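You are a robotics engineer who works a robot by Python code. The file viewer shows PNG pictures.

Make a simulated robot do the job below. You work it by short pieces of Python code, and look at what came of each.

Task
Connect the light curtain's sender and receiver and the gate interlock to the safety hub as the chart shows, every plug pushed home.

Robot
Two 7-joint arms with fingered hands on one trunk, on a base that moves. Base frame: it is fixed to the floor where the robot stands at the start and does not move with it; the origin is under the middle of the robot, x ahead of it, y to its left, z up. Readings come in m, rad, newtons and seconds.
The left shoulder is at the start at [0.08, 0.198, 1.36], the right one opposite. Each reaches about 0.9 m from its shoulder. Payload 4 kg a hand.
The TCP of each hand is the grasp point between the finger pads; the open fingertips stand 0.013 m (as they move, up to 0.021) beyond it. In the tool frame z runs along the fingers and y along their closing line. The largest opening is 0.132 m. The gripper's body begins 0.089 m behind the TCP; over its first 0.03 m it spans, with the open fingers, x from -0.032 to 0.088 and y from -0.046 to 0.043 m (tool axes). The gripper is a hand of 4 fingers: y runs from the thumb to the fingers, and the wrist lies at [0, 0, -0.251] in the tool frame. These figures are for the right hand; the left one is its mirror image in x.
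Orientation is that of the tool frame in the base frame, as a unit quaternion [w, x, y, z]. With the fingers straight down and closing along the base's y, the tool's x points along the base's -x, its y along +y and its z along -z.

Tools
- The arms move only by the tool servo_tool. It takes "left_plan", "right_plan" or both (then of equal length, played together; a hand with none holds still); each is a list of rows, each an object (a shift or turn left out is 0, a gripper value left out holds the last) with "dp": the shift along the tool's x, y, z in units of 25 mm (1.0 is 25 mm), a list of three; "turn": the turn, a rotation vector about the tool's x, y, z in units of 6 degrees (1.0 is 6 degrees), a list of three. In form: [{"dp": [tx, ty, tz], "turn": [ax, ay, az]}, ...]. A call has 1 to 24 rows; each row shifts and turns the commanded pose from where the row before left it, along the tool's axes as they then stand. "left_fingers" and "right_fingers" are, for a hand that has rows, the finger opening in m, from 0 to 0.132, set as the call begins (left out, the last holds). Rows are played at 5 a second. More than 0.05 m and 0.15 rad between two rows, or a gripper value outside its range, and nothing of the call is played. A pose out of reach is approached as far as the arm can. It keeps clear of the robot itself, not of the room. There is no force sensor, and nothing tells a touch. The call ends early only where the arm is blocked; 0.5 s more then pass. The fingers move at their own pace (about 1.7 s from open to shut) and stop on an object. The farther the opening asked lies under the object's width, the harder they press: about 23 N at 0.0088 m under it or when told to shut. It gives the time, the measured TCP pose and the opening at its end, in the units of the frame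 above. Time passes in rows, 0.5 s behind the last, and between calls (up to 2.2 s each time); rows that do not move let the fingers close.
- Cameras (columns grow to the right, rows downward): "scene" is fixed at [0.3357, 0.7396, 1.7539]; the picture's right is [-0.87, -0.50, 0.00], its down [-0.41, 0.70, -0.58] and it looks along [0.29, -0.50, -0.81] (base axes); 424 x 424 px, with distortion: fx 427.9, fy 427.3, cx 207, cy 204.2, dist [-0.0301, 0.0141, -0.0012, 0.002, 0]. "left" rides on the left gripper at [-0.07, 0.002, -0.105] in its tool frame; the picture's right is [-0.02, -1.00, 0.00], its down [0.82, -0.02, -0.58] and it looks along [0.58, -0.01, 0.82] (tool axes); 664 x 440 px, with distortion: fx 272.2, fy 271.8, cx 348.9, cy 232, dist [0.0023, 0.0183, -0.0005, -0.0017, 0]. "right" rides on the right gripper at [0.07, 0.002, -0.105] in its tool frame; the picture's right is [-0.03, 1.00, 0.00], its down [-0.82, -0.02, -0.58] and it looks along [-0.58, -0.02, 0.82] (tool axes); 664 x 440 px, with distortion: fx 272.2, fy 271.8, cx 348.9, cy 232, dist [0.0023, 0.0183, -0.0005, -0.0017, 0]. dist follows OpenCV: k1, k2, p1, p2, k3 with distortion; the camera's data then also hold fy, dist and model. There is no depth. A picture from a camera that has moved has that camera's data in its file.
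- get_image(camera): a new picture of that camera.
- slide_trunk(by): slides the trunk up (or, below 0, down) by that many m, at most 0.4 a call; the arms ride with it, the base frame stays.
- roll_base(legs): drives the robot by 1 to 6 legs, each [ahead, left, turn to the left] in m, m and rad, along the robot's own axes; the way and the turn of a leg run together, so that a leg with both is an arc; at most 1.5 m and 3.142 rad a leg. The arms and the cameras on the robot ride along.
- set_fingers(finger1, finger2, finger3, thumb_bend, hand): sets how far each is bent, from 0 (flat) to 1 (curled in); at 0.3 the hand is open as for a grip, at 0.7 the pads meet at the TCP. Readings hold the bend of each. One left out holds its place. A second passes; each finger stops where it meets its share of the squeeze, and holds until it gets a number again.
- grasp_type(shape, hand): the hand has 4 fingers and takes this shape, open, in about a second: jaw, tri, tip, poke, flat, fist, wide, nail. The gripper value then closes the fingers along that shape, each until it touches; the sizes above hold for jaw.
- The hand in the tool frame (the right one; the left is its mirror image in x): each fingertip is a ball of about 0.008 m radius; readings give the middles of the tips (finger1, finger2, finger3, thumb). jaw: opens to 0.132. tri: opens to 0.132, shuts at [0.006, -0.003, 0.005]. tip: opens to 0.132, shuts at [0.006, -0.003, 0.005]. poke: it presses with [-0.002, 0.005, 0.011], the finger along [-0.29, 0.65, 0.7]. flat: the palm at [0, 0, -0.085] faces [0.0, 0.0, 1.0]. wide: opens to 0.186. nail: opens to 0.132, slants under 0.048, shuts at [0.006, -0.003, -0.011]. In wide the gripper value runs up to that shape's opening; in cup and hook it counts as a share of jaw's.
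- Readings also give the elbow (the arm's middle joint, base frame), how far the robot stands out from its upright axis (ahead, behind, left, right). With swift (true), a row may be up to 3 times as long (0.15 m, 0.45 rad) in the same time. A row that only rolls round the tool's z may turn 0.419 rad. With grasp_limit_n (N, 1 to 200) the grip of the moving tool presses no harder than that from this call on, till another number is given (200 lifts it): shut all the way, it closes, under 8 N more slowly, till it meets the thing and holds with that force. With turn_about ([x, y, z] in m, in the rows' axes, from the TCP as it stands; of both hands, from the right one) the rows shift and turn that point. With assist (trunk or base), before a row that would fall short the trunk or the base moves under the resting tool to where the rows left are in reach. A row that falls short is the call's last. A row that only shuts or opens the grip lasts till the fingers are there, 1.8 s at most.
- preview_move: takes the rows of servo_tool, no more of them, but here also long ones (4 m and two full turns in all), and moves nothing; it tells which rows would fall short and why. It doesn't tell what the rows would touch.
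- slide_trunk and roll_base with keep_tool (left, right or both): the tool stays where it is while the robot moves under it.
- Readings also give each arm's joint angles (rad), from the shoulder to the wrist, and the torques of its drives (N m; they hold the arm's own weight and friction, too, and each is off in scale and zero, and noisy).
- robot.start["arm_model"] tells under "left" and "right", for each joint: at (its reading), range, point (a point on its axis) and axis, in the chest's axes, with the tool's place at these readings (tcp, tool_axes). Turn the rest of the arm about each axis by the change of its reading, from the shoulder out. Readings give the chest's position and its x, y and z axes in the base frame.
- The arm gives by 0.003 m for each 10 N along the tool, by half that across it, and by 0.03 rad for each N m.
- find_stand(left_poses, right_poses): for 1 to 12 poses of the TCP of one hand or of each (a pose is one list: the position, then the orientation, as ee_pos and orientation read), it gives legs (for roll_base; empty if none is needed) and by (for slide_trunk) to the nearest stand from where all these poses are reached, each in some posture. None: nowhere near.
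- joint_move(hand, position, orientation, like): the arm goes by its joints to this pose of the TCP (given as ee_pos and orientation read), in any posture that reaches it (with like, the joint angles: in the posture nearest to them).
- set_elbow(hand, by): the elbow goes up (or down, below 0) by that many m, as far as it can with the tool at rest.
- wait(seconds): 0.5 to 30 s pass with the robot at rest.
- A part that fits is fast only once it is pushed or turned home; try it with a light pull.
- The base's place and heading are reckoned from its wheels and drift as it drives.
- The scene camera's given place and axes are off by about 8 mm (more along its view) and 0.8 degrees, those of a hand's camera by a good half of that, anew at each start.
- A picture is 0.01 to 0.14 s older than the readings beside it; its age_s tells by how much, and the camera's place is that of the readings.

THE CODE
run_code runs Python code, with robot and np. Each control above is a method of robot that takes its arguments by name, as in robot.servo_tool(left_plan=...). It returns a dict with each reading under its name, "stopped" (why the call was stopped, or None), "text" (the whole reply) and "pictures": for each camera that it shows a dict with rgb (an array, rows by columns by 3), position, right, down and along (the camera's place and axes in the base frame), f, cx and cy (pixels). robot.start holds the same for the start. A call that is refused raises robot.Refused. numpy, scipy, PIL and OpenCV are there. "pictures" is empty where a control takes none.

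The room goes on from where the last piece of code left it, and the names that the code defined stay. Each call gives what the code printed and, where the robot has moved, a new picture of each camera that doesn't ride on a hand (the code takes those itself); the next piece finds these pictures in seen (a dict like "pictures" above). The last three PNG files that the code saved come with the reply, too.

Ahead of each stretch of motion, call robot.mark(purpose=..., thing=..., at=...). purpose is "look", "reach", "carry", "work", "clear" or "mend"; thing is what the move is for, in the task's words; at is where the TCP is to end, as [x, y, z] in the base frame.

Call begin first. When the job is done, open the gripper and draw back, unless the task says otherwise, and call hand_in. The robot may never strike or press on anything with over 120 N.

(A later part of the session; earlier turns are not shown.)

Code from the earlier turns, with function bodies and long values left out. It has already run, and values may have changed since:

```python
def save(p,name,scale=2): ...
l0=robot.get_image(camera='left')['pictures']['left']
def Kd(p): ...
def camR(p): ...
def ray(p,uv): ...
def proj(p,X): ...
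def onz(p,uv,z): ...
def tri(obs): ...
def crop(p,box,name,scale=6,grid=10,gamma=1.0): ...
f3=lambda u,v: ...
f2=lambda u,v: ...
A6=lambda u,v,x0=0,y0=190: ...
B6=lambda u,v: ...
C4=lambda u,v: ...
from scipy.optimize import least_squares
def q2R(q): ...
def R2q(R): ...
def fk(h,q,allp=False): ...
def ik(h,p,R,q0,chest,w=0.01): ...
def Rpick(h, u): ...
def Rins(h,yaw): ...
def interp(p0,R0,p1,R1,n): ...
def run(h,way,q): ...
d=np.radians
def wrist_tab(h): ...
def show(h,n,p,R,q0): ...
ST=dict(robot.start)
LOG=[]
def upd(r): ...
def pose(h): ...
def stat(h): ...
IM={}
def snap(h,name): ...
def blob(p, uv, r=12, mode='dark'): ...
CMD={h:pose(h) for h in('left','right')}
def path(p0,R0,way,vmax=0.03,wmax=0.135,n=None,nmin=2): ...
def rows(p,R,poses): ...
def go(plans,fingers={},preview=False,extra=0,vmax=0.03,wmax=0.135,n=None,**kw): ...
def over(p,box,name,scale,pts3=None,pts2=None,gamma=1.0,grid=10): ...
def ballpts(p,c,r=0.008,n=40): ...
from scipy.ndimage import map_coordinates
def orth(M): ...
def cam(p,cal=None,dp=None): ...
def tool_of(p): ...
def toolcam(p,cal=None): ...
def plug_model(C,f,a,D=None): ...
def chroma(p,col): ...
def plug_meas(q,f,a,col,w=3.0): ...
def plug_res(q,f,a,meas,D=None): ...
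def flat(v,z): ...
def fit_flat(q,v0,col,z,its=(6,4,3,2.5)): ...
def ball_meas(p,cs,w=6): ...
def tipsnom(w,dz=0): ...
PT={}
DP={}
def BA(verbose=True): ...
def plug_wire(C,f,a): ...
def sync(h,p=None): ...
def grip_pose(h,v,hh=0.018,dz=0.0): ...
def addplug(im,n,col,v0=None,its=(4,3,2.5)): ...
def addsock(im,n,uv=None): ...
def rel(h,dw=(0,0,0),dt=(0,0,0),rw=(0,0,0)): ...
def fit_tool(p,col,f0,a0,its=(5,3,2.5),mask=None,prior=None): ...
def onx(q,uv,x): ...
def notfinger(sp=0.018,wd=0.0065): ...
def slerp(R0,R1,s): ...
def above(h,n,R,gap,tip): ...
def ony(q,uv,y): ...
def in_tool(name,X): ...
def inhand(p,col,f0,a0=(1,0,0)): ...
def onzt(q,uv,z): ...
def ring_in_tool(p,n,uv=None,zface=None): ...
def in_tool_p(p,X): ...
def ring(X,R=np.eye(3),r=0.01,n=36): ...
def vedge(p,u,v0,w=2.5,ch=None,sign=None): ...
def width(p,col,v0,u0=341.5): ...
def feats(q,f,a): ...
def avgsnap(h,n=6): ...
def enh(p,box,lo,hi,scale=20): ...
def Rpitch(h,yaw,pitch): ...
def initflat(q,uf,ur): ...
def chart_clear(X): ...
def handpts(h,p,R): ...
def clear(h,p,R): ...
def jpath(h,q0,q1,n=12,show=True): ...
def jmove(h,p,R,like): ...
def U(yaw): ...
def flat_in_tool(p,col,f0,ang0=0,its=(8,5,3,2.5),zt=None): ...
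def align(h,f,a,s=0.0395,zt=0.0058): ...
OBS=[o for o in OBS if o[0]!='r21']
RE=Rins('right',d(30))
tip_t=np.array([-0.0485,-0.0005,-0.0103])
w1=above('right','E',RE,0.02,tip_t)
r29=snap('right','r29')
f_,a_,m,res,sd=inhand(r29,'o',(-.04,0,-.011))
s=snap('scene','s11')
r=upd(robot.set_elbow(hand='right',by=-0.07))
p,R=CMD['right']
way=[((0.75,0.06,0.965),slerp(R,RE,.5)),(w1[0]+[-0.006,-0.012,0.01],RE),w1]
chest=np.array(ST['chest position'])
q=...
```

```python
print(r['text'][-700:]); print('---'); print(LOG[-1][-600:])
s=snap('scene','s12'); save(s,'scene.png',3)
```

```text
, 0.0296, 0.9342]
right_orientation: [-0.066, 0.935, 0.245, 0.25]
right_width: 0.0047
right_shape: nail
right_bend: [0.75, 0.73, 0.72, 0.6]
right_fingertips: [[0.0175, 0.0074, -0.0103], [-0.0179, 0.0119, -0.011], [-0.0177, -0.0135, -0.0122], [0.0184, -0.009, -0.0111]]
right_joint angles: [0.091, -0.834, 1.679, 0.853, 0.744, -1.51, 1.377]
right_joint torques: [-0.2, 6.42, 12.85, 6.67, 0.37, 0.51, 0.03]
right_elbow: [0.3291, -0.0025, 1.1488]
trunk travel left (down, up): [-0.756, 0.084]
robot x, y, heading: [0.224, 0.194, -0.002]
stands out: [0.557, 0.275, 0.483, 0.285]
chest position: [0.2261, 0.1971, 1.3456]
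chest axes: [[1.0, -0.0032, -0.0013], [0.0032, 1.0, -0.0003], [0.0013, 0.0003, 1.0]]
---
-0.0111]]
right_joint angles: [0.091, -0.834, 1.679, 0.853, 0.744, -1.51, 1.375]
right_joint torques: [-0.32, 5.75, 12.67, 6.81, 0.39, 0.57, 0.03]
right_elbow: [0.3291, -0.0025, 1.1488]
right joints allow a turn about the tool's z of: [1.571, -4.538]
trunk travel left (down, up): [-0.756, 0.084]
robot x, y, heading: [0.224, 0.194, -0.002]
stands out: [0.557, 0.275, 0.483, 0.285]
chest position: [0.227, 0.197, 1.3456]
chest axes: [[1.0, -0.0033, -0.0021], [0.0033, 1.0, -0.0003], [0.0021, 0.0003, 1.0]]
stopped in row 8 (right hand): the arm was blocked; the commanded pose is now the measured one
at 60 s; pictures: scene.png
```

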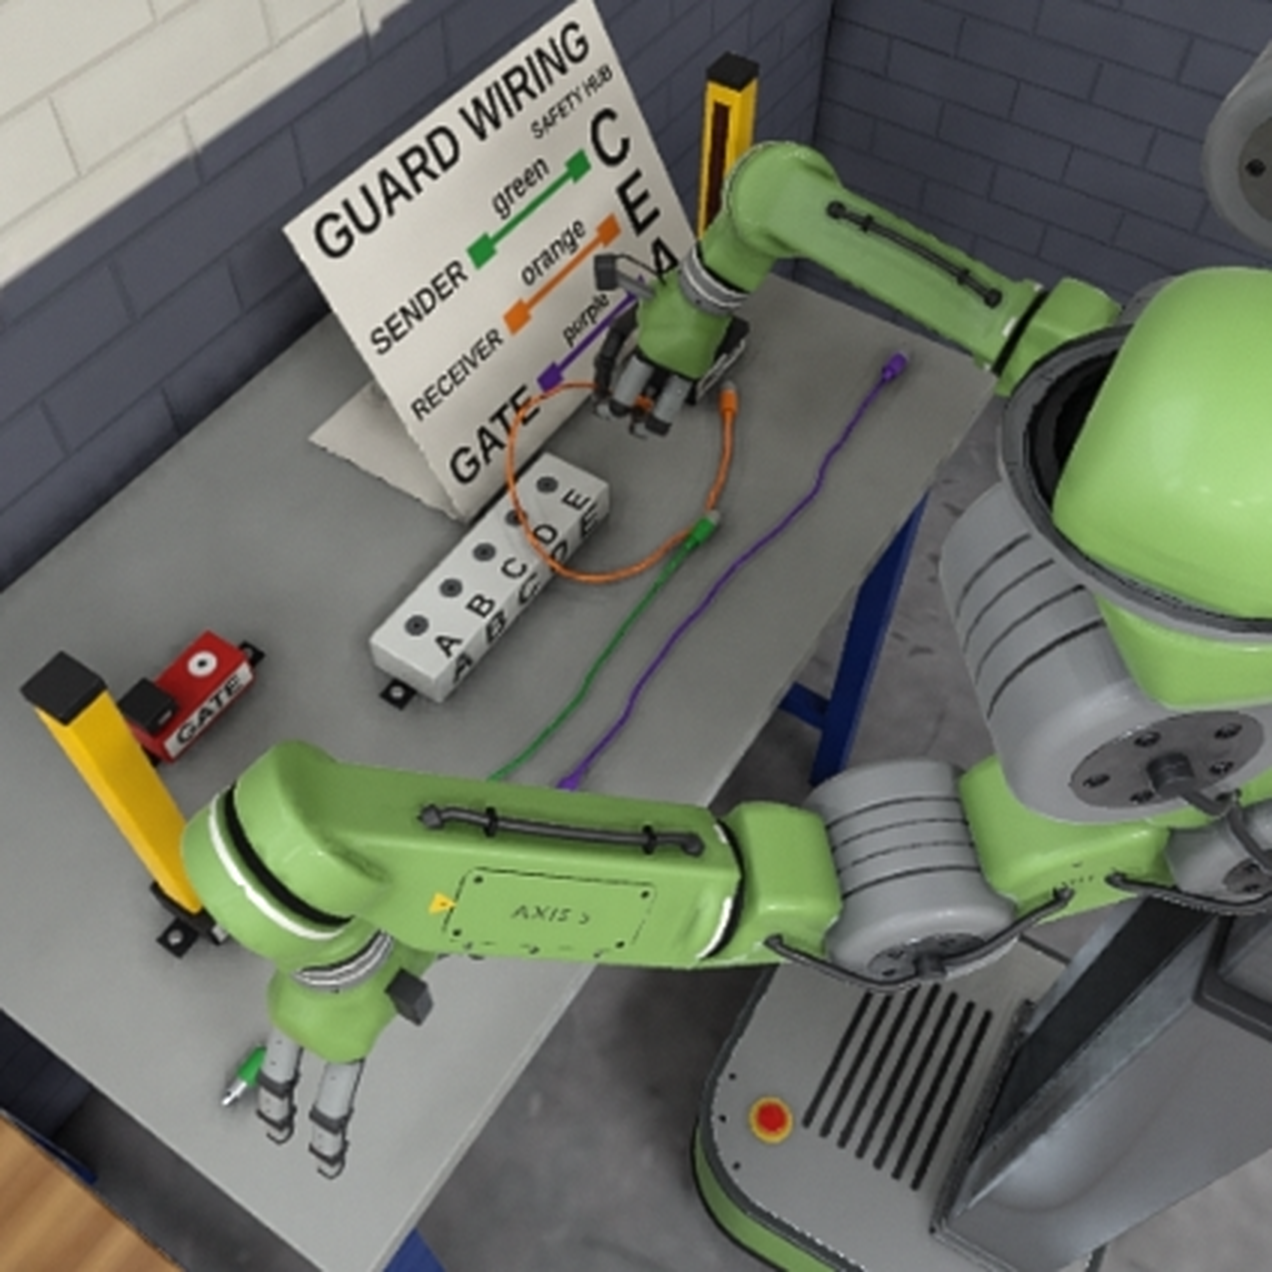

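```python
p,R=CMD['right']
way=[((0.772,0.055,0.95),slerp(R,RE,.45)),(w1[0]+[0.0,-0.012,0.005],RE),w1]
q=np.array(ST['right_joint angles'])
for pp,RR in path(p,R,way,wmax=0.11):
    q,e=ik('right',pp,RR,q,chest); print(q.round(2),round(e,4),clear('right',pp,RR).round(3),(pp+RR@tip_t).round(3))
r=go({'right':way},wmax=0.11)
r30=snap('right','r30'); save(r30,'r.png'); q=toolcam(r30)
f_,a_,m,res,sd=inhand(r30,'o',(-.04,0,-.011)); print(f_,a_,res.round(1),sd)
over(q,(290,200,400,370),'a.png',6,plug_wire(q['position'],f_,a_),gamma=.6)
s=snap('scene','s12'); crop(s,(125,90,275,215),'b.png',7,gamma=0.7)
```

```text
[ 0.1  -0.85  1.66  0.89  0.76 -1.47  1.34] 0.0 [0.067 0.087 0.061] [0.707 0.01  0.918]
[ 0.12 -0.88  1.62  0.95  0.79 -1.37  1.26] 0.0 [0.065 0.092 0.063] [0.714 0.015 0.917]
[ 0.14 -0.91  1.57  1.    0.85 -1.26  1.16] 0.0 [0.063 0.097 0.065] [0.722 0.022 0.916]
[ 0.15 -0.92  1.51  1.04  0.92 -1.16  1.05] 0.0 [0.061 0.102 0.068] [0.73  0.029 0.915]
[ 0.16 -0.91  1.44  1.08  1.01 -1.06  0.92] 0.0001 [0.06  0.106 0.07 ] [0.738 0.037 0.915]
[ 0.17 -0.9   1.36  1.12  1.12 -0.96  0.79] 0.0001 [0.06  0.111 0.073] [0.744 0.046 0.914]
[ 0.16 -0.88  1.27  1.15  1.25 -0.88  0.63] 0.0001 [0.059 0.117 0.075] [0.748 0.057 0.913]
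[ 0.15 -0.84  1.16  1.19  1.41 -0.81  0.46] 0.0001 [0.059 0.124 0.077] [0.753 0.067 0.913]
[ 0.14 -0.78  1.03  1.22  1.6  -0.76  0.27] 0.0001 [0.058 0.132 0.078] [0.758 0.078 0.913]
[ 0.11 -0.71  0.9   1.24  1.82 -0.74  0.06] 0.0001 [0.058 0.138 0.069] [0.762 0.088 0.914]
[ 0.09 -0.64  0.79  1.25  2.   -0.74 -0.11] 0.0001 [0.057 0.144 0.053] [0.766 0.097 0.914]
[ 0.04 -0.63  0.77  1.25  2.02 -0.69 -0.15] 0.0 [0.056 0.154 0.048] [0.766 0.109 0.91 ]
STOPPED: stopped in row 5 (right hand): the arm was blocked; the commanded pose is now the measured one
right err mm [-16.3 -70.9 -15.3] deg [-23.35  40.78  -0.14]
right t 62.3 p [0.7591 0.0431 0.9432] z [ 0.5913  0.3401 -0.7312] x [0.635  0.3626 0.6821] w 0.0047 
  q [0.134, -0.906, 1.576, 1.007, 0.848, -1.285, 1.175] tau [4.62, 3.56, 11.47, 6.89, 0.57, 0.71, 0.0] elbow [0.304, -0.0006, 1.1302] chest [0.2251, 0.1975, 1.3445] 
  tips [[0.0175, 0.0074, -0.0103], [-0.0179, 0.0119, -0.011], [-0.0177, -0.0135, -0.0122], [0.0184, -0.009, -0.0111]] [0.75, 0.73, 0.72, 0.6]
[-0.0394 -0.0005 -0.011 ] [ 0.9999 -0.0027 -0.0117] [-0.  -0.1  0.  -0.2  0.   0.  -0.1 -0.1  0.1  0.1  0.   0.1 -0.1  0.2
 -0.1  0.2 -0.2] [0.0005 0.0001 0.0003 0.0041 0.0148]
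at 62 s; pictures: scene, r.png, a.png, b.png
```

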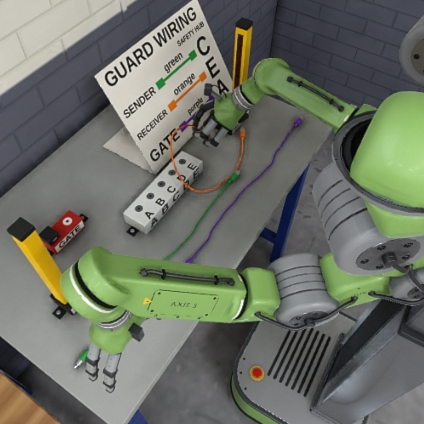

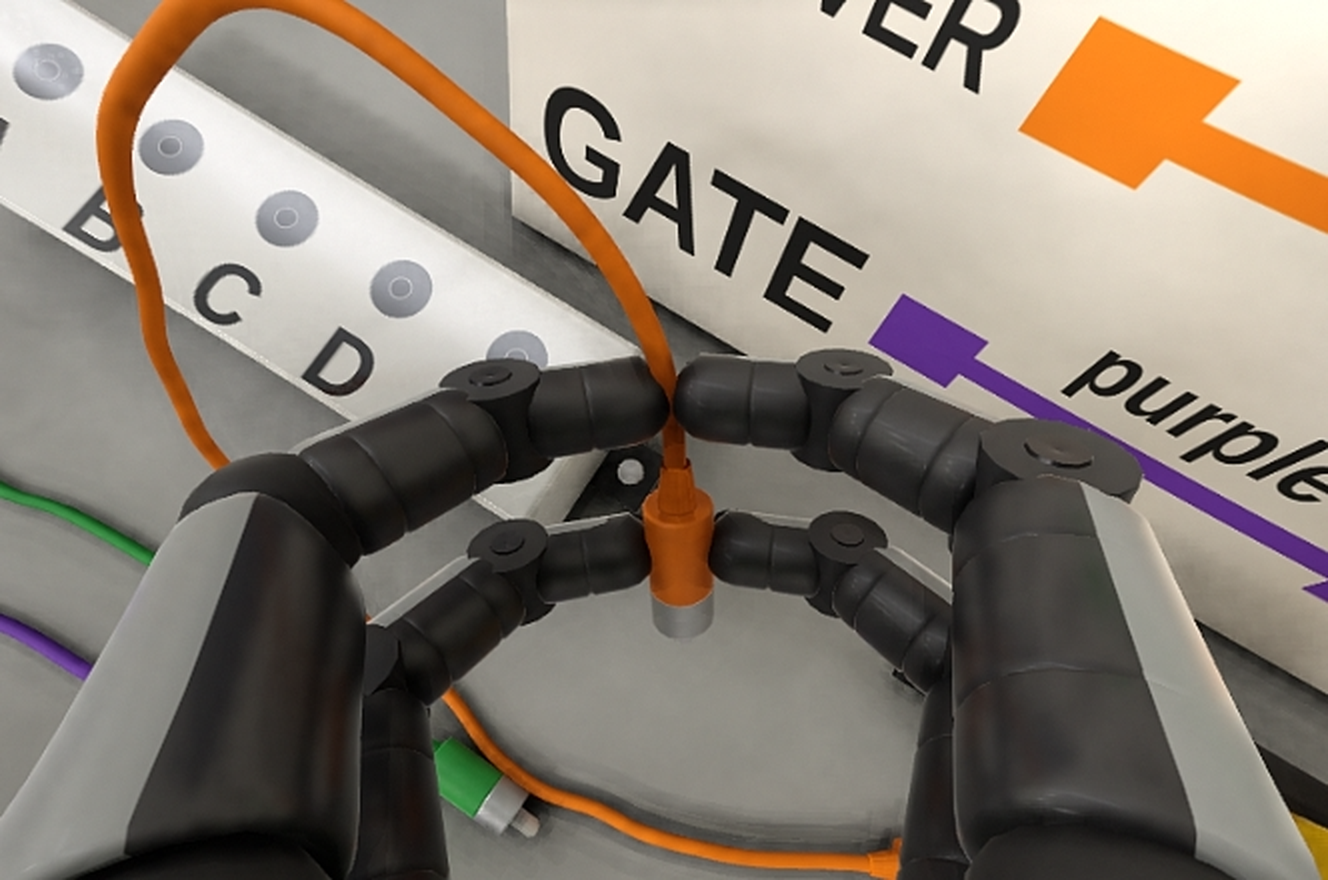

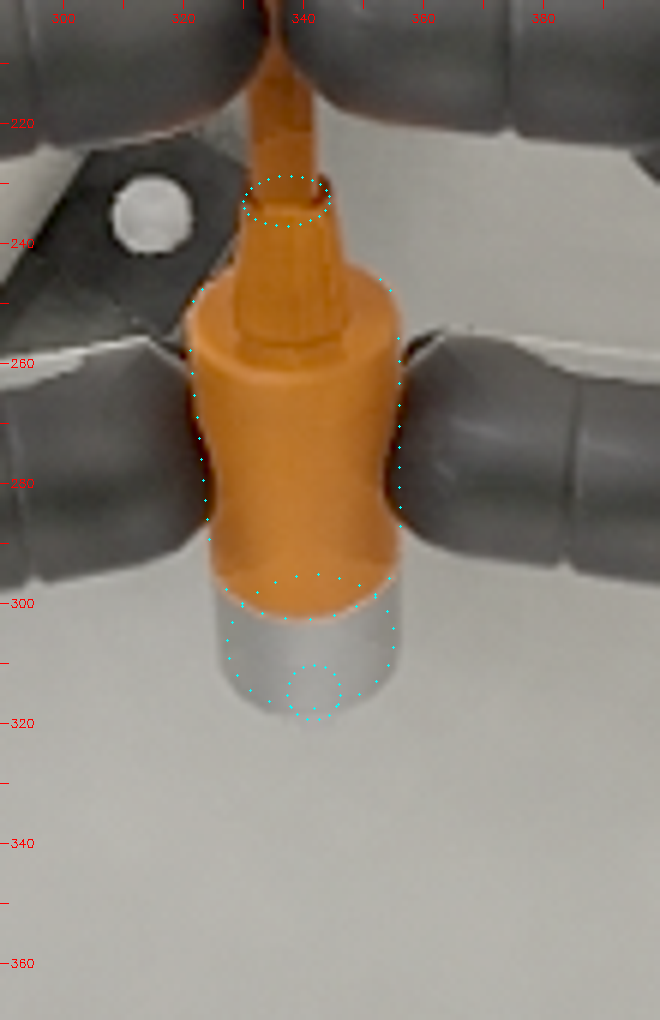

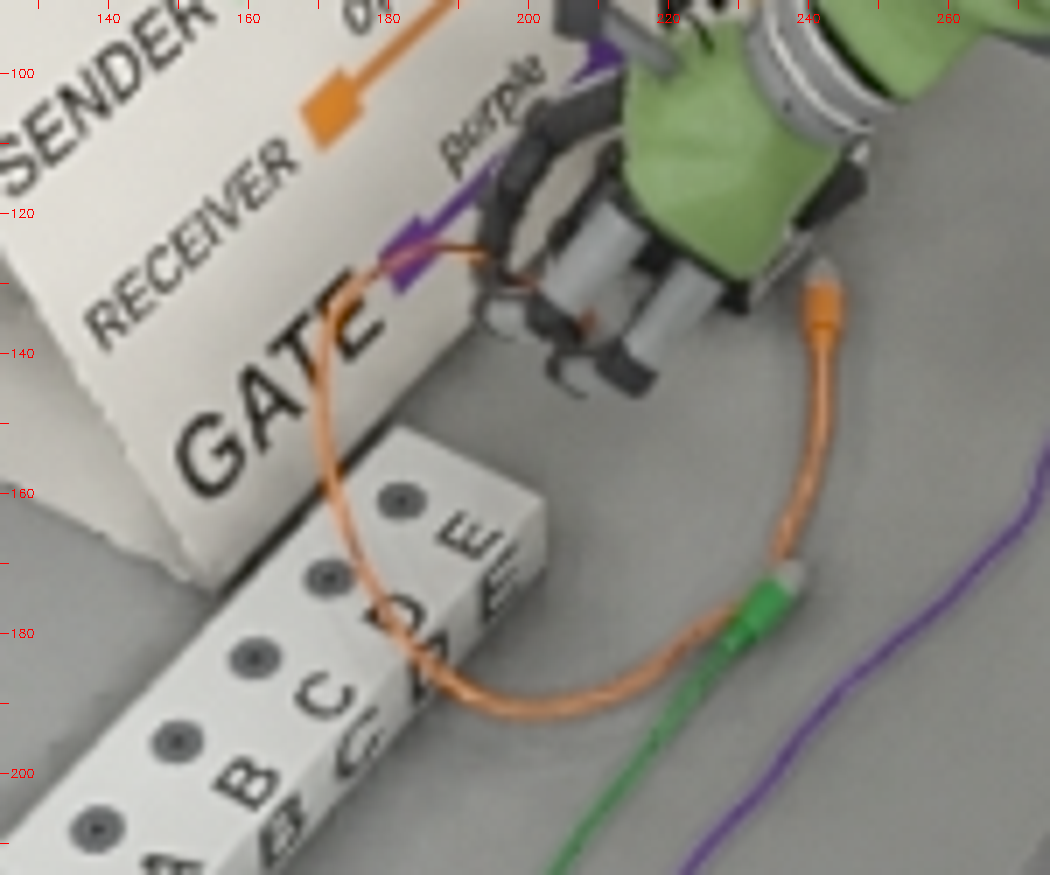

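```python
robot.mark(purpose='mend',thing="room for the right arm, orange plug held still",at=[0.759,0.043,0.943])
r=upd(robot.roll_base(legs=[[-0.09,0,0]],keep_tool='right')); stat('right'); stat('left'); print(ST['robot x, y, heading'])
for uv in[(838,415),(1000,420)]: print(onz(l0,f2(*uv),0.22))
r31=snap('right','r31'); sync('right',r31); sync('left')
f_,a_,m,res,sd=inhand(r31,'o',(-.04,0,-.011)); print(f_,a_)
for n in 'BCD': addsock('r31',n); addsock('r30',n)
```

```text
right t 65.5 p [0.763  0.042  0.9428] z [ 0.5918  0.3396 -0.7311] x [0.6358 0.361  0.6823] w 0.0047 
  q [0.105, -0.438, 1.433, 0.686, 0.826, -1.271, 1.203] tau [-0.04, 9.63, 13.61, 7.0, 0.53, 0.6, 0.05] elbow [0.3063, -0.0127, 1.1291] chest [0.1392, 0.1965, 1.3436] 
  tips [[0.0175, 0.0074, -0.0103], [-0.0179, 0.0119, -0.011], [-0.0177, -0.0135, -0.0122], [0.0184, -0.009, -0.0111]] [0.75, 0.73, 0.72, 0.6]
left t 65.5 p [0.4874 0.5947 0.9865] z [-0.002  0.    -1.   ] x [-1.     0.002  0.002] w 0.1318 
  q [0.648, -0.707, 1.595, 1.134, 1.171, -2.726, 2.094] tau [0.67, 8.07, 10.11, 4.96, 0.1, -0.07, 0.01] elbow [0.2539, 0.4189, 1.1365] chest [0.1392, 0.1965, 1.3436] 
  tips [[-0.0179, 0.0741, 0.005], [0.0176, 0.0737, 0.0051], [0.018, -0.0738, 0.0054], [-0.0176, -0.0746, 0.0051]] [0.3, 0.3, 0.3, 0.3]
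[0.1377, 0.199, -0.004]
[-0.0831  0.1331  0.22  ]
[-0.0866 -0.1693  0.22  ]
[-0.0394 -0.0005 -0.0109] [ 0.9998 -0.0059 -0.0195]
r31 B pred [79.5 75. ] got [82.6 74.3] (27.9, 32.4, 79, 0.006)
r30 B pred [86.2 73.9] got [85.26 73.22] (27.7, 32.3, 79, 0.005)
r31 C pred [138.2 111.2] got [140.85 110.06] (27.9, 31.7, 72, 0.003)
r30 C pred [143.9 109.7] got [143.12 108.89] (27.7, 31.6, 71, 0.003)
r31 D pred [195.7 146.8] got [198.03 145.28] (28.7, 31.5, 68, 0.002)
r30 D pred [200.7 144.8] got [200.08 144.07] (28.7, 31.3, 69, 0.003)
at 65 s; pictures: scene
```

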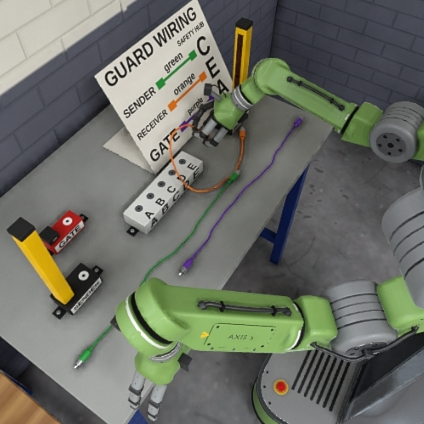

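```python
addsock('r15','E')
o31=[o for o in OBS if o[0]=='r31']; OBS=[o for o in OBS if o[0]!='r31']
BA(False)
def ring_edges(q,X,up,mode,r=0.01,w=3.5,n=48):
    e1=np.cross(up,[0.3,0.8,0.5]); e1/=np.linalg.norm(e1); e2=np.cross(up,e1); t=np.linspace(0,2*np.pi,n,endpoint=False); D=np.outer(np.cos(t),e1)+np.outer(np.sin(t),e2)
    u=proj(q,X+r*D); T=np.roll(u,-1,0)-np.roll(u,1,0); nn=np.c_[T[:,1],-T[:,0]]; nn/=np.linalg.norm(nn,axis=1)[:,None]; nn*=np.sign(((u-u.mean(0))*nn).sum(1))[:,None]
    g=q['rgb'].astype(np.float32).mean(2); s=np.arange(-w,w+.01,.1); M=[];G=[]
    for ui,ni in zip(u,nn):
        v=map_coordinates(g,[ui[1]+s*ni[1],ui[0]+s*ni[0]],order=3,mode='nearest'); gr=np.gradient(v)*(1 if mode=='dark' else -1); i=np.argmax(gr); k=np.maximum(gr-.5*gr[i],0)*(np.abs(s-s[i])<1.5)
        M.append(ui+ni*((k@s)/max(k.sum(),1e-9))); G.append(gr[i])
    G=np.array(G); return np.array(M),nn,D,G>0.35*np.percentile(G,70)
RR={'dark':0.01,'white':0.01}
def sock_tool(p,n,X0=None,zs=0.001,vmin=None,its=(5,3,2),verbose=True):
    q=toolcam(p); tp,tR=tool_of(p); up=tR.T@np.array([0,0,1.]); mode='dark' if len(n)==1 else 'white'
    X=in_tool_p(p,PT[n]+OFF) if X0 is None else np.array(X0,float); h0=in_tool_p(p,PT[n]+OFF)@up
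    for w in its:
        M,nn,D,ok=ring_edges(q,X,up,mode,RR[mode],w)
        if vmin is not None: ok&=M[:,1]>vmin
        def fn(X):
            e=((proj(q,X+RR[mode]*D)-M)*nn).sum(1)[ok]/.25; return np.r_[np.sign(e)*np.sqrt(np.log1p(e**2)),(X@up-h0)/zs]
        X=least_squares(fn,X,x_scale=.001).x
    e=((proj(q,X+RR[mode]*D)-M)*nn).sum(1)[ok]
    if verbose: print(n,'in tool',X,'n',ok.sum(),'med %.2f'%np.median(np.abs(e)),'vs map',((tR@(X-in_tool_p(p,PT[n]+OFF)))*1000).round(1))
    return X
OFF=np.zeros(3)
for im,n in[('r8','D'),('r10','E'),('r10','B'),('r15','E'),('r30','C'),('r30','D'),('r1','C'),('r18','recv'),('r20','recv'),('r3','sender'),('r2','gate'),('r2','sender')]:
    q=cam(IM[im],dp=DP[im]); M,nn,D,ok=ring_edges(q,PT[n],np.array([0,0,1.]),'dark' if len(n)==1 else 'white')
    r=least_squares(lambda x:((proj(q,PT[n]+[x[1],x[2],0]+x[0]*D)-M)*nn).sum(1)[ok],[.01,0,0],x_scale=.001,loss='soft_l1',f_scale=.2); print(im,n,(r.x*1000).round(3))
```

```text
r15 E pred [340.7 287.4] got [339.63 286.8 ] (33.2, 34.7, 74, 0.002)

cal {'right': array([ 0.0021,  0.0004,  0.0079,  0.0088,  0.0129, -0.0004]), 'left': array([ 0., -0.,  0., -0.,  0.,  0.]), 'scene': array([ 0.0044,  0.0003,  0.0067,  0.0016,  0.0055, -0.0026])} 
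sd {'right': array([0.0004, 0.0004, 0.0004, 0.0025, 0.0023, 0.0019]), 'left': array([0.005, 0.005, 0.01 , 0.008, 0.008, 0.008]), 'scene': array([0.0055, 0.0057, 0.0043, 0.0051, 0.0051, 0.0033])} 
zt 0.8512122022254793 0.0009156032681852423 0.0072293584063196975 0.03373248155825914
A [0.7775 0.2931 0.8901] [0.0006 0.0006 0.0007]
B [0.7747 0.2472 0.89  ] [0.0005 0.0005 0.0007]
C [0.772  0.2013 0.89  ] [0.0005 0.0004 0.0007]
D [0.7693 0.1554 0.89  ] [0.0005 0.0004 0.0007]
E [0.7665 0.1095 0.89  ] [0.0005 0.0004 0.0007]
gate [0.9042 0.4111 0.8906] [0.0015 0.001  0.0011]
gatescrew [0.9013 0.3713 0.8571] [0.0049 0.0019 0.0042]
hubscrew [0.7697 0.3386 0.8578] [0.0015 0.0007 0.0031]
recv [ 0.7444 -0.099   0.8853] [0.0006 0.0011 0.0007]
sender [0.7799 0.5027 0.8853] [0.0008 0.0012 0.0007]
gL [0.6766 0.658  1.5037] [0.0021 0.0019 0.0795]
oL [0.7117 0.4295 1.5242] [0.0006 0.0009 0.0104]
pL [0.6052 0.3733 1.5092] [0.0006 0.0007 0.0081]
r8 D [10.037  0.469 -0.004]
r10 E [10.024  0.53  -0.071]
r10 B [10.042  0.444 -0.068]
r15 E [ 9.991  0.344 -0.008]
r30 C [10.056  0.079  0.039]
r30 D [10.104  0.093 -0.011]
r1 C [10.064  0.181  0.023]
r18 recv [11.129 -0.245 -0.352]
r20 recv [11.023 -0.525 -0.265]
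r3 sender [11.104 -0.034  0.33 ]
r2 gate [11.106 -0.033  0.478]
r2 sender [11.124  0.128  0.393]
at 65 s; pictures: none, as the robot has not moved
```

```python
RR.update(dark=0.01004,white=0.0111)
def est_off(p,ns):
    tp,tR=tool_of(p); return np.mean([tR@(sock_tool(p,n)-in_tool_p(p,PT[n])) for n in ns],0)
OFF=est_off(r31,'CD'); print(OFF)
def above(h,n,R,gap,tip): return (PT[n]+OFF+[0,0,gap]-R@tip,R)
tip_t=np.array([-0.0484,-0.0005,-0.0108]); w1=above('right','E',RE,0.015,tip_t)
p,R=CMD['right']; chest=np.array(ST['chest position'])
way=[(w1[0]+[0.0,-0.03,0.006],slerp(R,RE,.75)),w1]
q=np.array(ST['right_joint angles'])
for pp,RR_ in path(p,R,way,wmax=0.125):
    q,e=ik('right',pp,RR_,q,chest); print(q.round(2),round(e,4),clear('right',pp,RR_).round(3),(pp+RR_@tip_t).round(3))
robot.mark(purpose='carry',thing="the orange plug, to socket E of the safety hub",at=[0.777,0.114,0.93])
r=go({'right':way},wmax=0.125)
r32=snap('right','r32'); save(r32,'r.png'); q=toolcam(r32)
f_,a_,m,res,sd=inhand(r32,'o',(-.04,0,-.011)); print(f_,a_,res.round(1),sd)
X=sock_tool(r32,'E')
over(q,(290,220,400,380),'a.png',6,plug_wire(q['position'],f_,a_),gamma=.6)
s=snap('scene','s13'); crop(s,(125,90,275,215),'b.png',7,gamma=0.7)
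```

```text
C in tool [ 0.0294 -0.1324  0.0998] n 48 med 0.08 vs map [ 1.5 -0.3 -1. ]
D in tool [ 0.0113 -0.0936  0.082 ] n 48 med 0.06 vs map [ 1.5 -0.7 -0.4]
[ 0.0015 -0.0005 -0.0007]
[ 0.11 -0.45  1.41  0.71  0.85 -1.22  1.16] 0.0 [0.06  0.097 0.066] [0.727 0.025 0.916]
[ 0.12 -0.49  1.37  0.76  0.91 -1.12  1.06] 0.0 [0.061 0.105 0.068] [0.732 0.033 0.915]
[ 0.12 -0.51  1.32  0.81  0.99 -1.01  0.94] 0.0001 [0.062 0.11  0.07 ] [0.738 0.042 0.914]
[ 0.12 -0.52  1.24  0.86  1.1  -0.91  0.8 ] 0.0001 [0.061 0.115 0.072] [0.744 0.051 0.913]
[ 0.12 -0.5   1.14  0.91  1.25 -0.83  0.63] 0.0001 [0.058 0.12  0.075] [0.75  0.061 0.913]
[ 0.11 -0.46  1.02  0.95  1.43 -0.76  0.44] 0.0001 [0.056 0.125 0.077] [0.756 0.07  0.912]
[ 0.08 -0.39  0.87  1.    1.64 -0.7   0.22] 0.0001 [0.054 0.136 0.071] [0.762 0.085 0.91 ]
[ 0.05 -0.32  0.72  1.03  1.87 -0.67 -0.01] 0.0002 [0.052 0.147 0.056] [0.766 0.101 0.906]
[ 0.03 -0.28  0.64  1.04  2.   -0.67 -0.13] 0.0001 [0.051 0.153 0.043] [0.768 0.109 0.904]
right err mm [ 0.3  0.4 -0.3] deg [ 0.06  0.1  -0.41]
right t 67.8 p [0.7779 0.1144 0.9524] z [ 0.8696  0.4937 -0.001 ] x [ 0.0017 -0.001   1.    ] w 0.0047 
  q [0.023, -0.279, 0.637, 1.052, 1.998, -0.656, -0.133] tau [0.23, 8.32, 11.08, 6.58, 0.56, -0.22, 0.08] elbow [0.2631, -0.0019, 1.0362] chest [0.1386, 0.1974, 1.3432] 
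  tips [[0.0179, 0.0071, -0.0115], [-0.0179, 0.0119, -0.011], [-0.0177, -0.0135, -0.0122], [0.0184, -0.009, -0.0111]] [0.75, 0.73, 0.72, 0.6]
[-0.04   -0.0005 -0.0105] [ 0.9999 -0.013   0.0043] [ 0.1 -0.2 -0.1  0.1 -0.  -0.1  0.   0.   0.   0.1 -0.   0.1  0.1  0.1
 -0.4] [0.0006 0.0001 0.0003 0.0046 0.0199]
E in tool [-0.0622  0.0002 -0.0112] n 47 med 0.08 vs map [-0.1  0.3 -0.6]
at 68 s; pictures: scene, r.png, a.png, b.png
```

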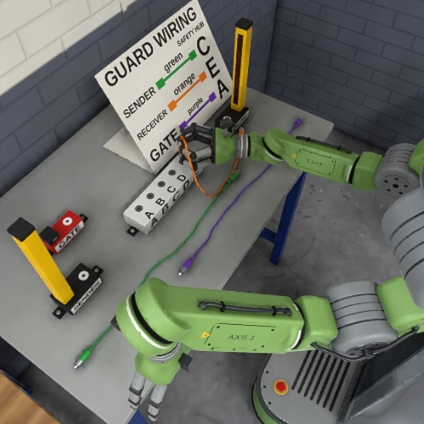

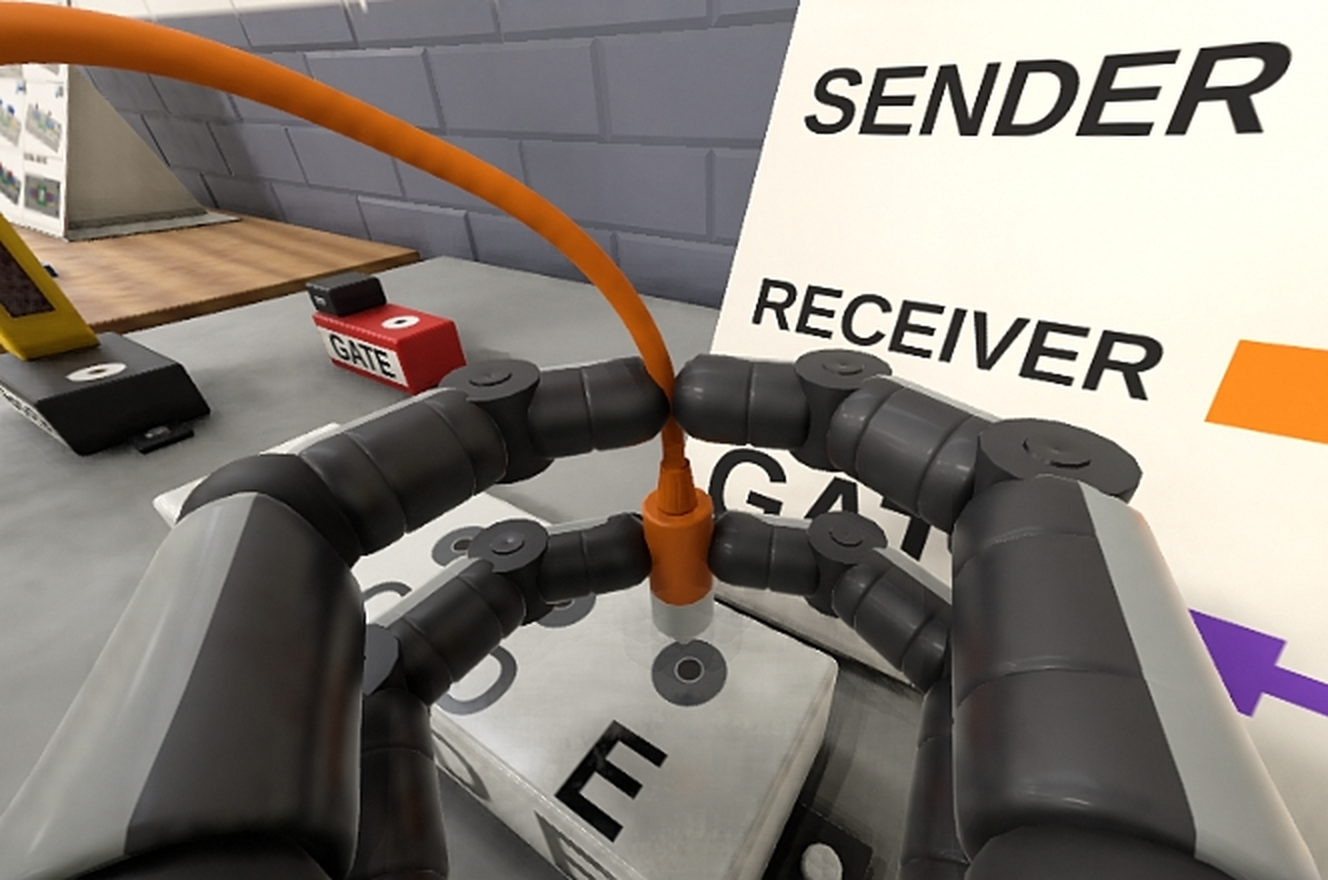

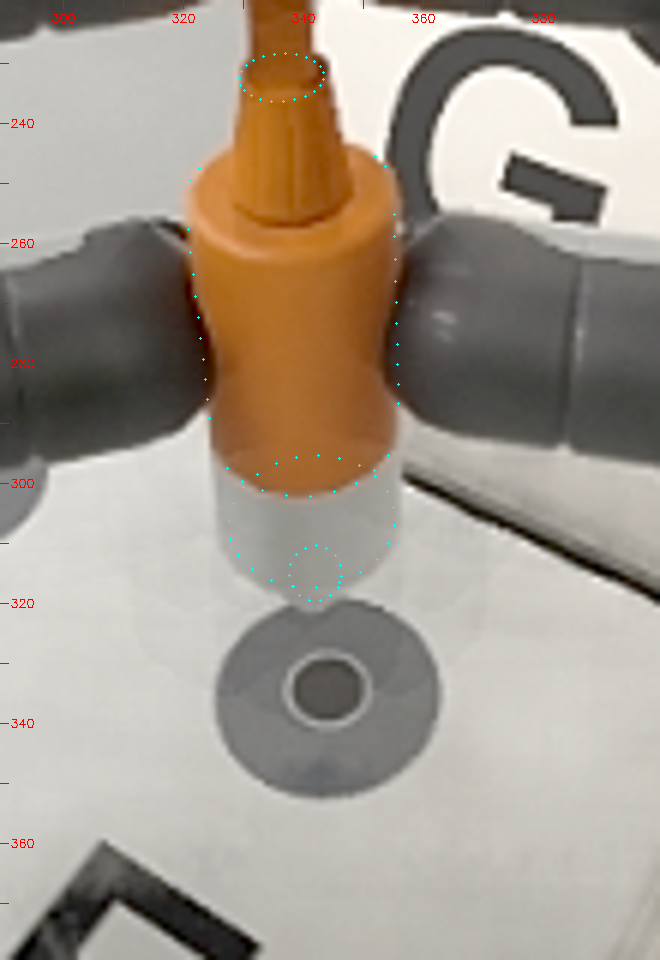

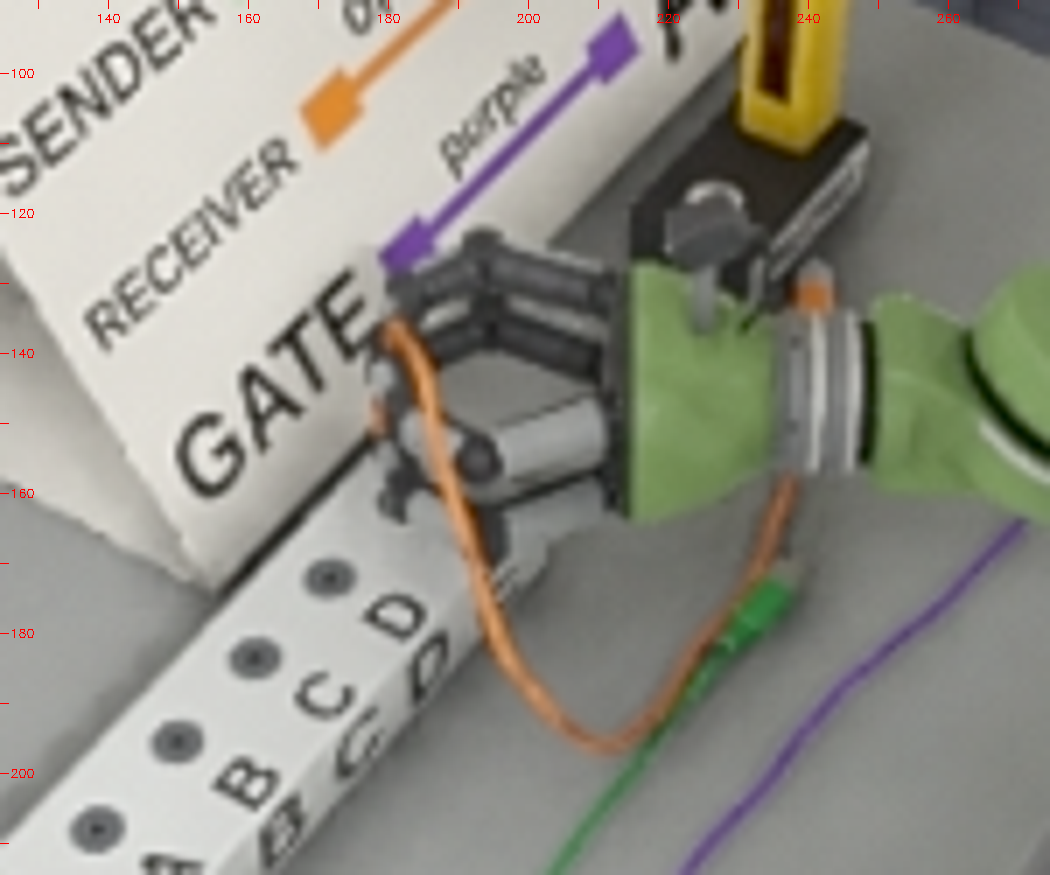

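```python
r=go({'right':[rel('right',dt=(-0.0115,0.0009,-0.0004))]},n=3,grasp_limit_n=200)
r33=snap('right','r33'); q=toolcam(r33)
f_,a_,m,res,sd=inhand(r33,'o',(-.04,0,-.011)); print(f_,a_,res.std())
X=sock_tool(r33,'E',vmin=318)
over(q,(300,230,385,350),'a.png',8,plug_wire(q['position'],f_,a_),proj(q,X),gamma=.6)
```

```text
right err mm [ 0.7  0.5 -0.4] deg [ 0.06  0.1  -0.26]
right t 68.7 p [0.7784 0.1135 0.9408] z [ 0.8683  0.4961 -0.001 ] x [ 0.0017 -0.001   1.    ] w 0.0031 
  q [0.03, -0.25, 0.593, 1.035, 2.042, -0.674, -0.178] tau [-0.46, 8.32, 10.68, 7.01, 0.68, -0.13, 0.01] elbow [0.2676, -0.0035, 1.0344] chest [0.1388, 0.1974, 1.3432] 
  tips [[0.0182, 0.004, -0.0125], [-0.0186, 0.0112, -0.0109], [-0.018, -0.0129, -0.0116], [0.0182, -0.0064, -0.0128]] [0.77, 0.74, 0.73, 0.87]
[-0.0404 -0.0013 -0.0109] [ 0.9999  0.0122 -0.0027] 0.42356102402835266
E in tool [-0.0508 -0.0018 -0.0102] n 26 med 0.08 vs map [-0.3 -0.3 -0.4]
at 69 s; pictures: scene, a.png
```

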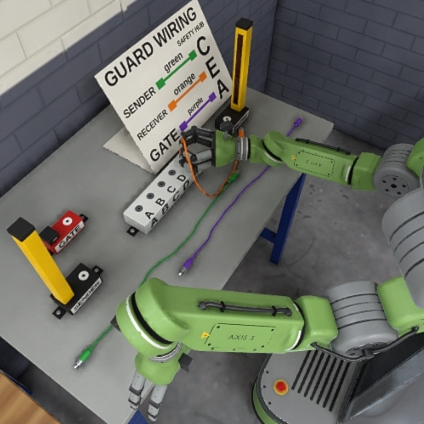

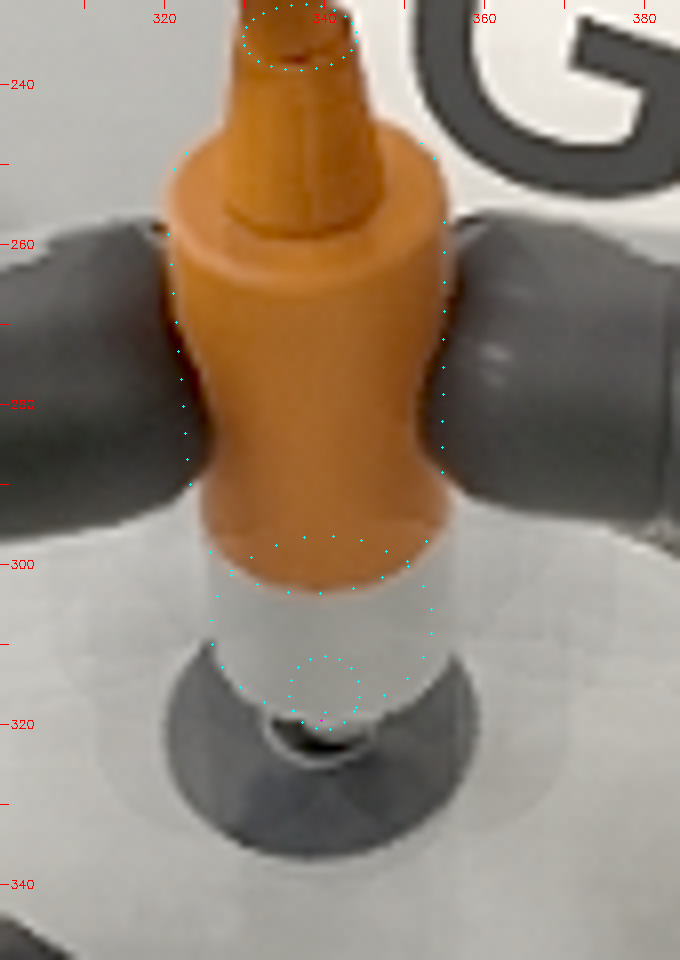

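```python
robot.mark(purpose='work',thing="the orange plug, pushed home in socket E",at=[0.778,0.114,0.928])
p,R=CMD['right']
r=go({'right':[rel('right',dt=(-0.001,-0.001,0.0002)),rel('right',dt=(-0.0075,-0.001,0.0002))]},n=3)
def look_ins(h,n,name,col,f0,vmin=305,box=(300,220,385,350)):
    p=snap(h,name); q=toolcam(p)
    f,a,m,res,sd=inhand(p,col,f0,(1 if h=='right' else -1,0,0)); X=sock_tool(p,n,vmin=vmin)
    print('face',f,'axis',a,'rms %.2f'%res.std(),'collar above socket mm %.1f'%(1000*(f-X)@a))
    over(q,box,'a.png',8,None,proj(q,X),gamma=.6); return f,a,X
f_,a_,X=look_ins('right','E','r34','o',(-.04,0,-.011),312)
```

```text
right err mm [-0.9  0.6  2.7] deg [ 0.    0.   -0.16]
right t 69.7 p [0.7765 0.1145 0.9364] z [0.8674 0.4976 0.    ] x [0. 0. 1.] w 0.0031 
  q [0.023, -0.237, 0.574, 1.031, 2.066, -0.672, -0.206] tau [-1.34, 6.61, 7.83, 4.47, 0.18, -0.19, 0.08] elbow [0.2666, -0.0031, 1.0316] chest [0.1382, 0.1972, 1.3433] 
  tips [[0.0182, 0.004, -0.0125], [-0.018, 0.0111, -0.0127], [-0.018, -0.0129, -0.0116], [0.0182, -0.0064, -0.0128]] [0.77, 0.73, 0.73, 0.87]
E in tool [-0.0472  0.0003 -0.0103] n 28 med 0.06 vs map [0.1 0.6 0.5]
face [-0.0396 -0.0009 -0.0103] axis [ 0.999  -0.0022 -0.0457] rms 0.48 collar above socket mm 7.6
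at 70 s; pictures: scene, a.png
```

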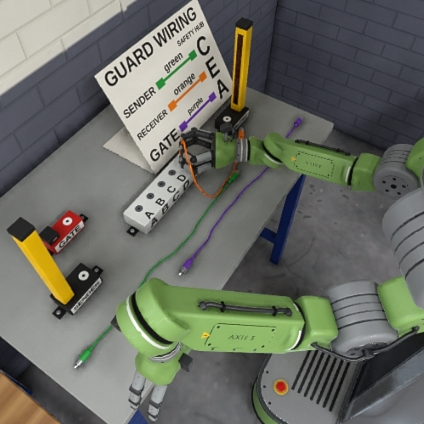

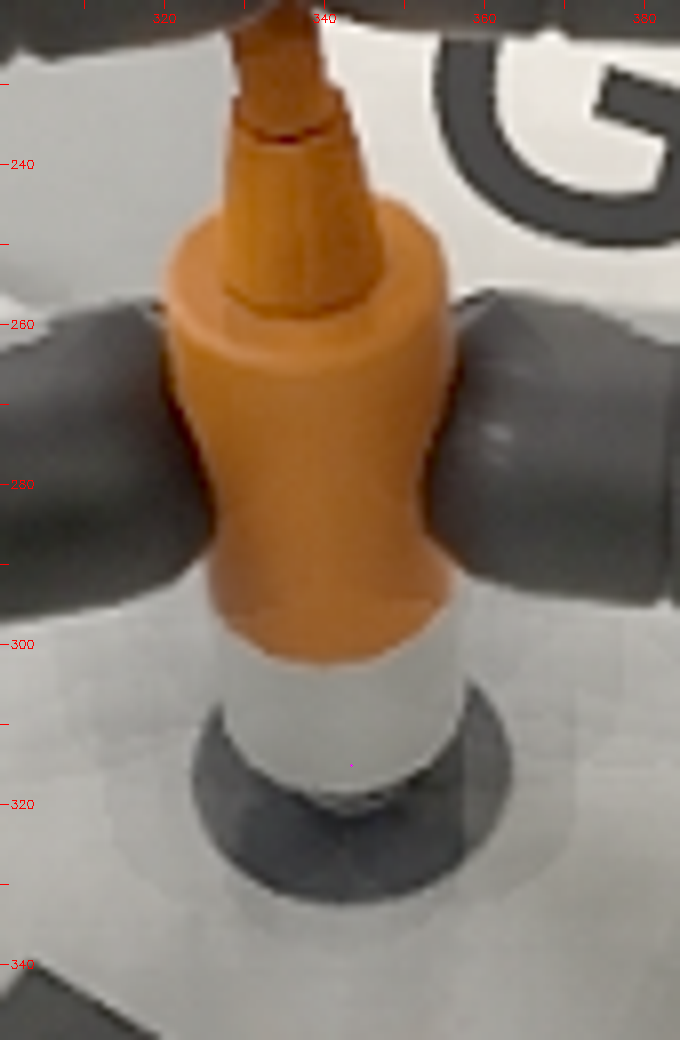

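```python
r=go({'right':[rel('right',dt=(-0.005,0.0008,0.0005))]},n=2)
f_,a_,X=look_ins('right','E','r35','o',(-.04,0,-.011),305)
```

```text
right err mm [ 0.2 -0.2  6.6] deg [ 0.12 -0.14 -0.24]
right t 70.5 p [0.7784 0.1133 0.9353] z [0.8681 0.4964 0.0031] x [-0.0024 -0.0021  1.    ] w 0.0029 
  q [0.026, -0.225, 0.562, 1.025, 2.077, -0.679, -0.216] tau [0.45, 4.3, 6.08, 3.34, -0.23, 0.21, -0.03] elbow [0.2682, -0.0012, 1.0346] chest [0.137, 0.1968, 1.3428] 
  tips [[0.0182, 0.004, -0.0125], [-0.0185, 0.0103, -0.0113], [-0.018, -0.0129, -0.0116], [0.0182, -0.0064, -0.0128]] [0.77, 0.74, 0.73, 0.87]
E in tool [-0.0447 -0.0003 -0.011 ] n 32 med 0.07 vs map [ 0.5 -0.5 -0.1]
face [-0.0396 -0.0002 -0.0107] axis [ 0.9995 -0.0248 -0.0196] rms 0.37 collar above socket mm 5.1
at 71 s; pictures: scene, a.png
```

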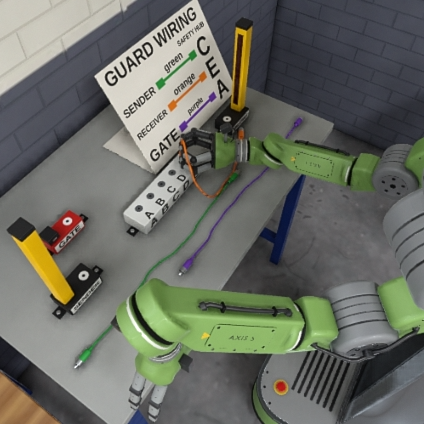

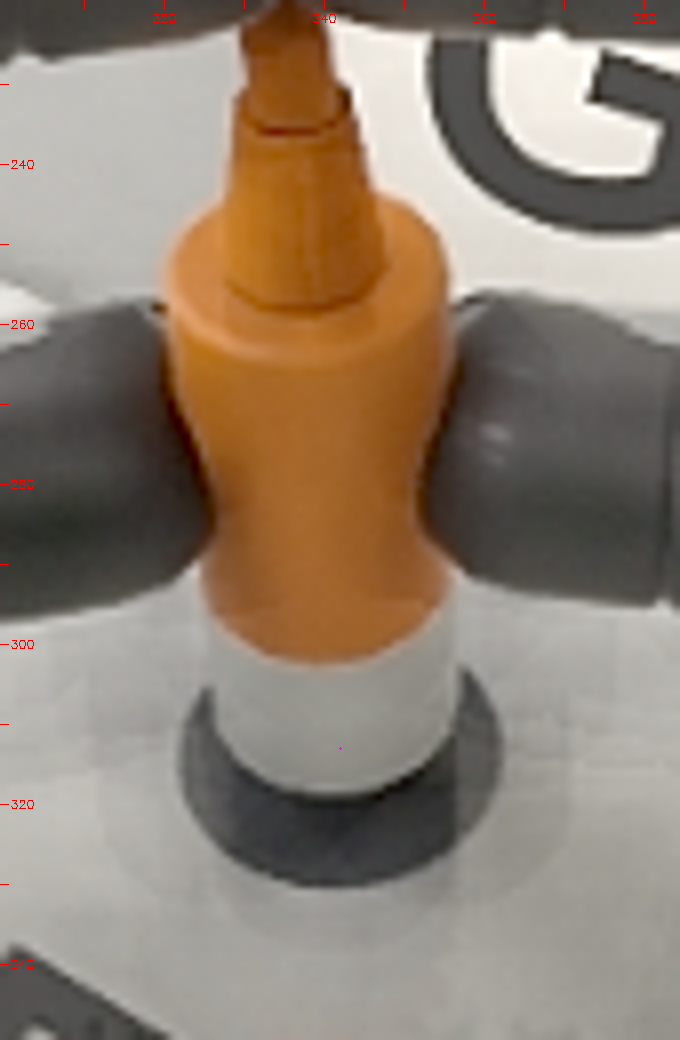

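```python
r=go({'right':[rel('right',dt=(-0.008,0,0))]},n=3)
f_,a_,X=look_ins('right','E','r36','o',(-.04,0,-.011),300)
```

```text
right err mm [0.5 0.3 9. ] deg [ 0.06 -0.23 -0.18]
right t 71.4 p [0.7787 0.1138 0.9297] z [0.8676 0.4973 0.0041] x [-0.0041 -0.0011  1.    ] w 0.0029 
  q [0.026, -0.208, 0.538, 1.014, 2.105, -0.688, -0.243] tau [0.35, 2.2, 3.18, 1.09, -0.82, 0.47, -0.05] elbow [0.2705, -0.0032, 1.0323] chest [0.1368, 0.1968, 1.3428] 
  tips [[0.0182, 0.004, -0.0125], [-0.0185, 0.0103, -0.0113], [-0.018, -0.0129, -0.0116], [0.0182, -0.0064, -0.0128]] [0.77, 0.74, 0.73, 0.87]
E in tool [-0.0394 -0.0007 -0.0106] n 30 med 0.04 vs map [0.  0.5 0.2]
face [-0.039  -0.0002 -0.0106] axis [ 0.9992 -0.0234 -0.032 ] rms 0.11 collar above socket mm 0.3
at 71 s; pictures: scene, a.png
```

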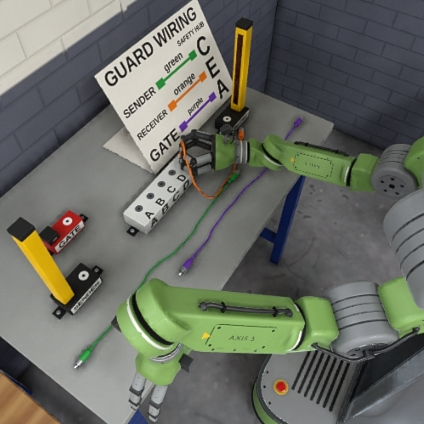

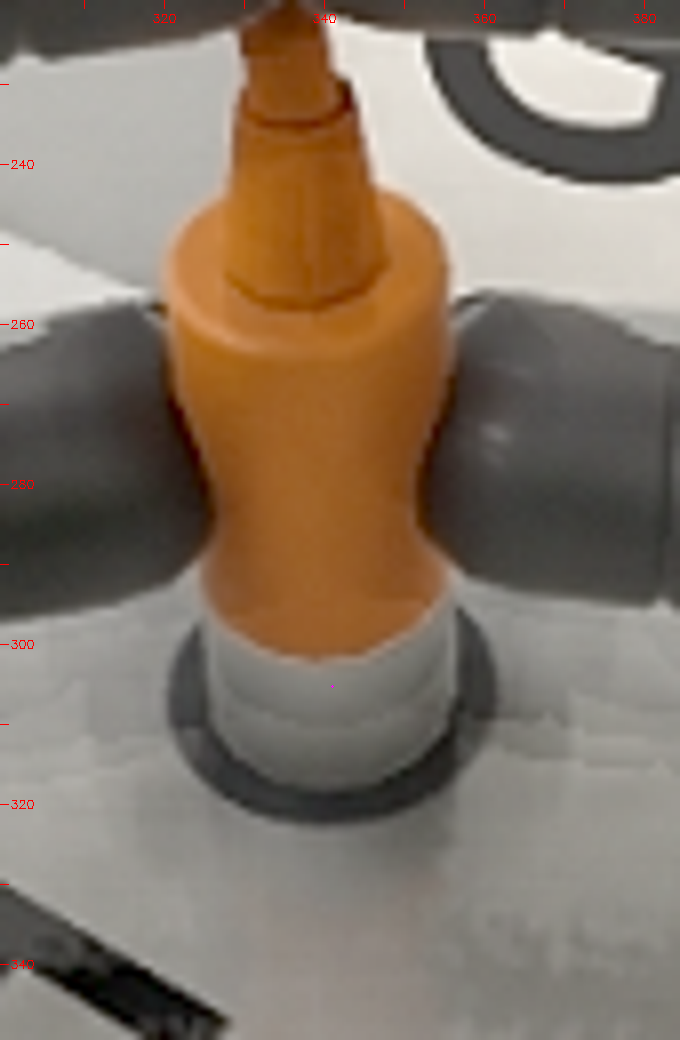

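```python
r=go({'right':[rel('right',dt=(-0.004,0,0))]},n=2)
f_,a_,X=look_ins('right','E','r37','o',(-.039,0,-.011),300)
```

```text
right err mm [ 1.   0.4 12.5] deg [ 0.05 -0.49 -0.24]
right t 72.1 p [0.7792 0.1139 0.9292] z [0.868  0.4964 0.0078] x [-0.0086 -0.0008  1.    ] w 0.0028 
  q [0.026, -0.192, 0.524, 1.007, 2.121, -0.691, -0.26] tau [0.16, -0.66, -0.05, -2.4, -1.79, 0.98, -0.01] elbow [0.2723, -0.0014, 1.0319] chest [0.136, 0.1969, 1.3443] 
  tips [[0.0182, 0.004, -0.0125], [-0.0185, 0.0103, -0.0113], [-0.018, -0.0129, -0.0116], [0.0182, -0.0064, -0.0128]] [0.77, 0.74, 0.73, 0.87]
E in tool [-0.0388 -0.0008 -0.0114] n 30 med 0.05 vs map [0.  1.3 1.1]
face [-0.0385  0.0002 -0.011 ] axis [ 0.999  -0.0351 -0.0269] rms 0.25 collar above socket mm 0.2
at 72 s; pictures: scene, a.png
```

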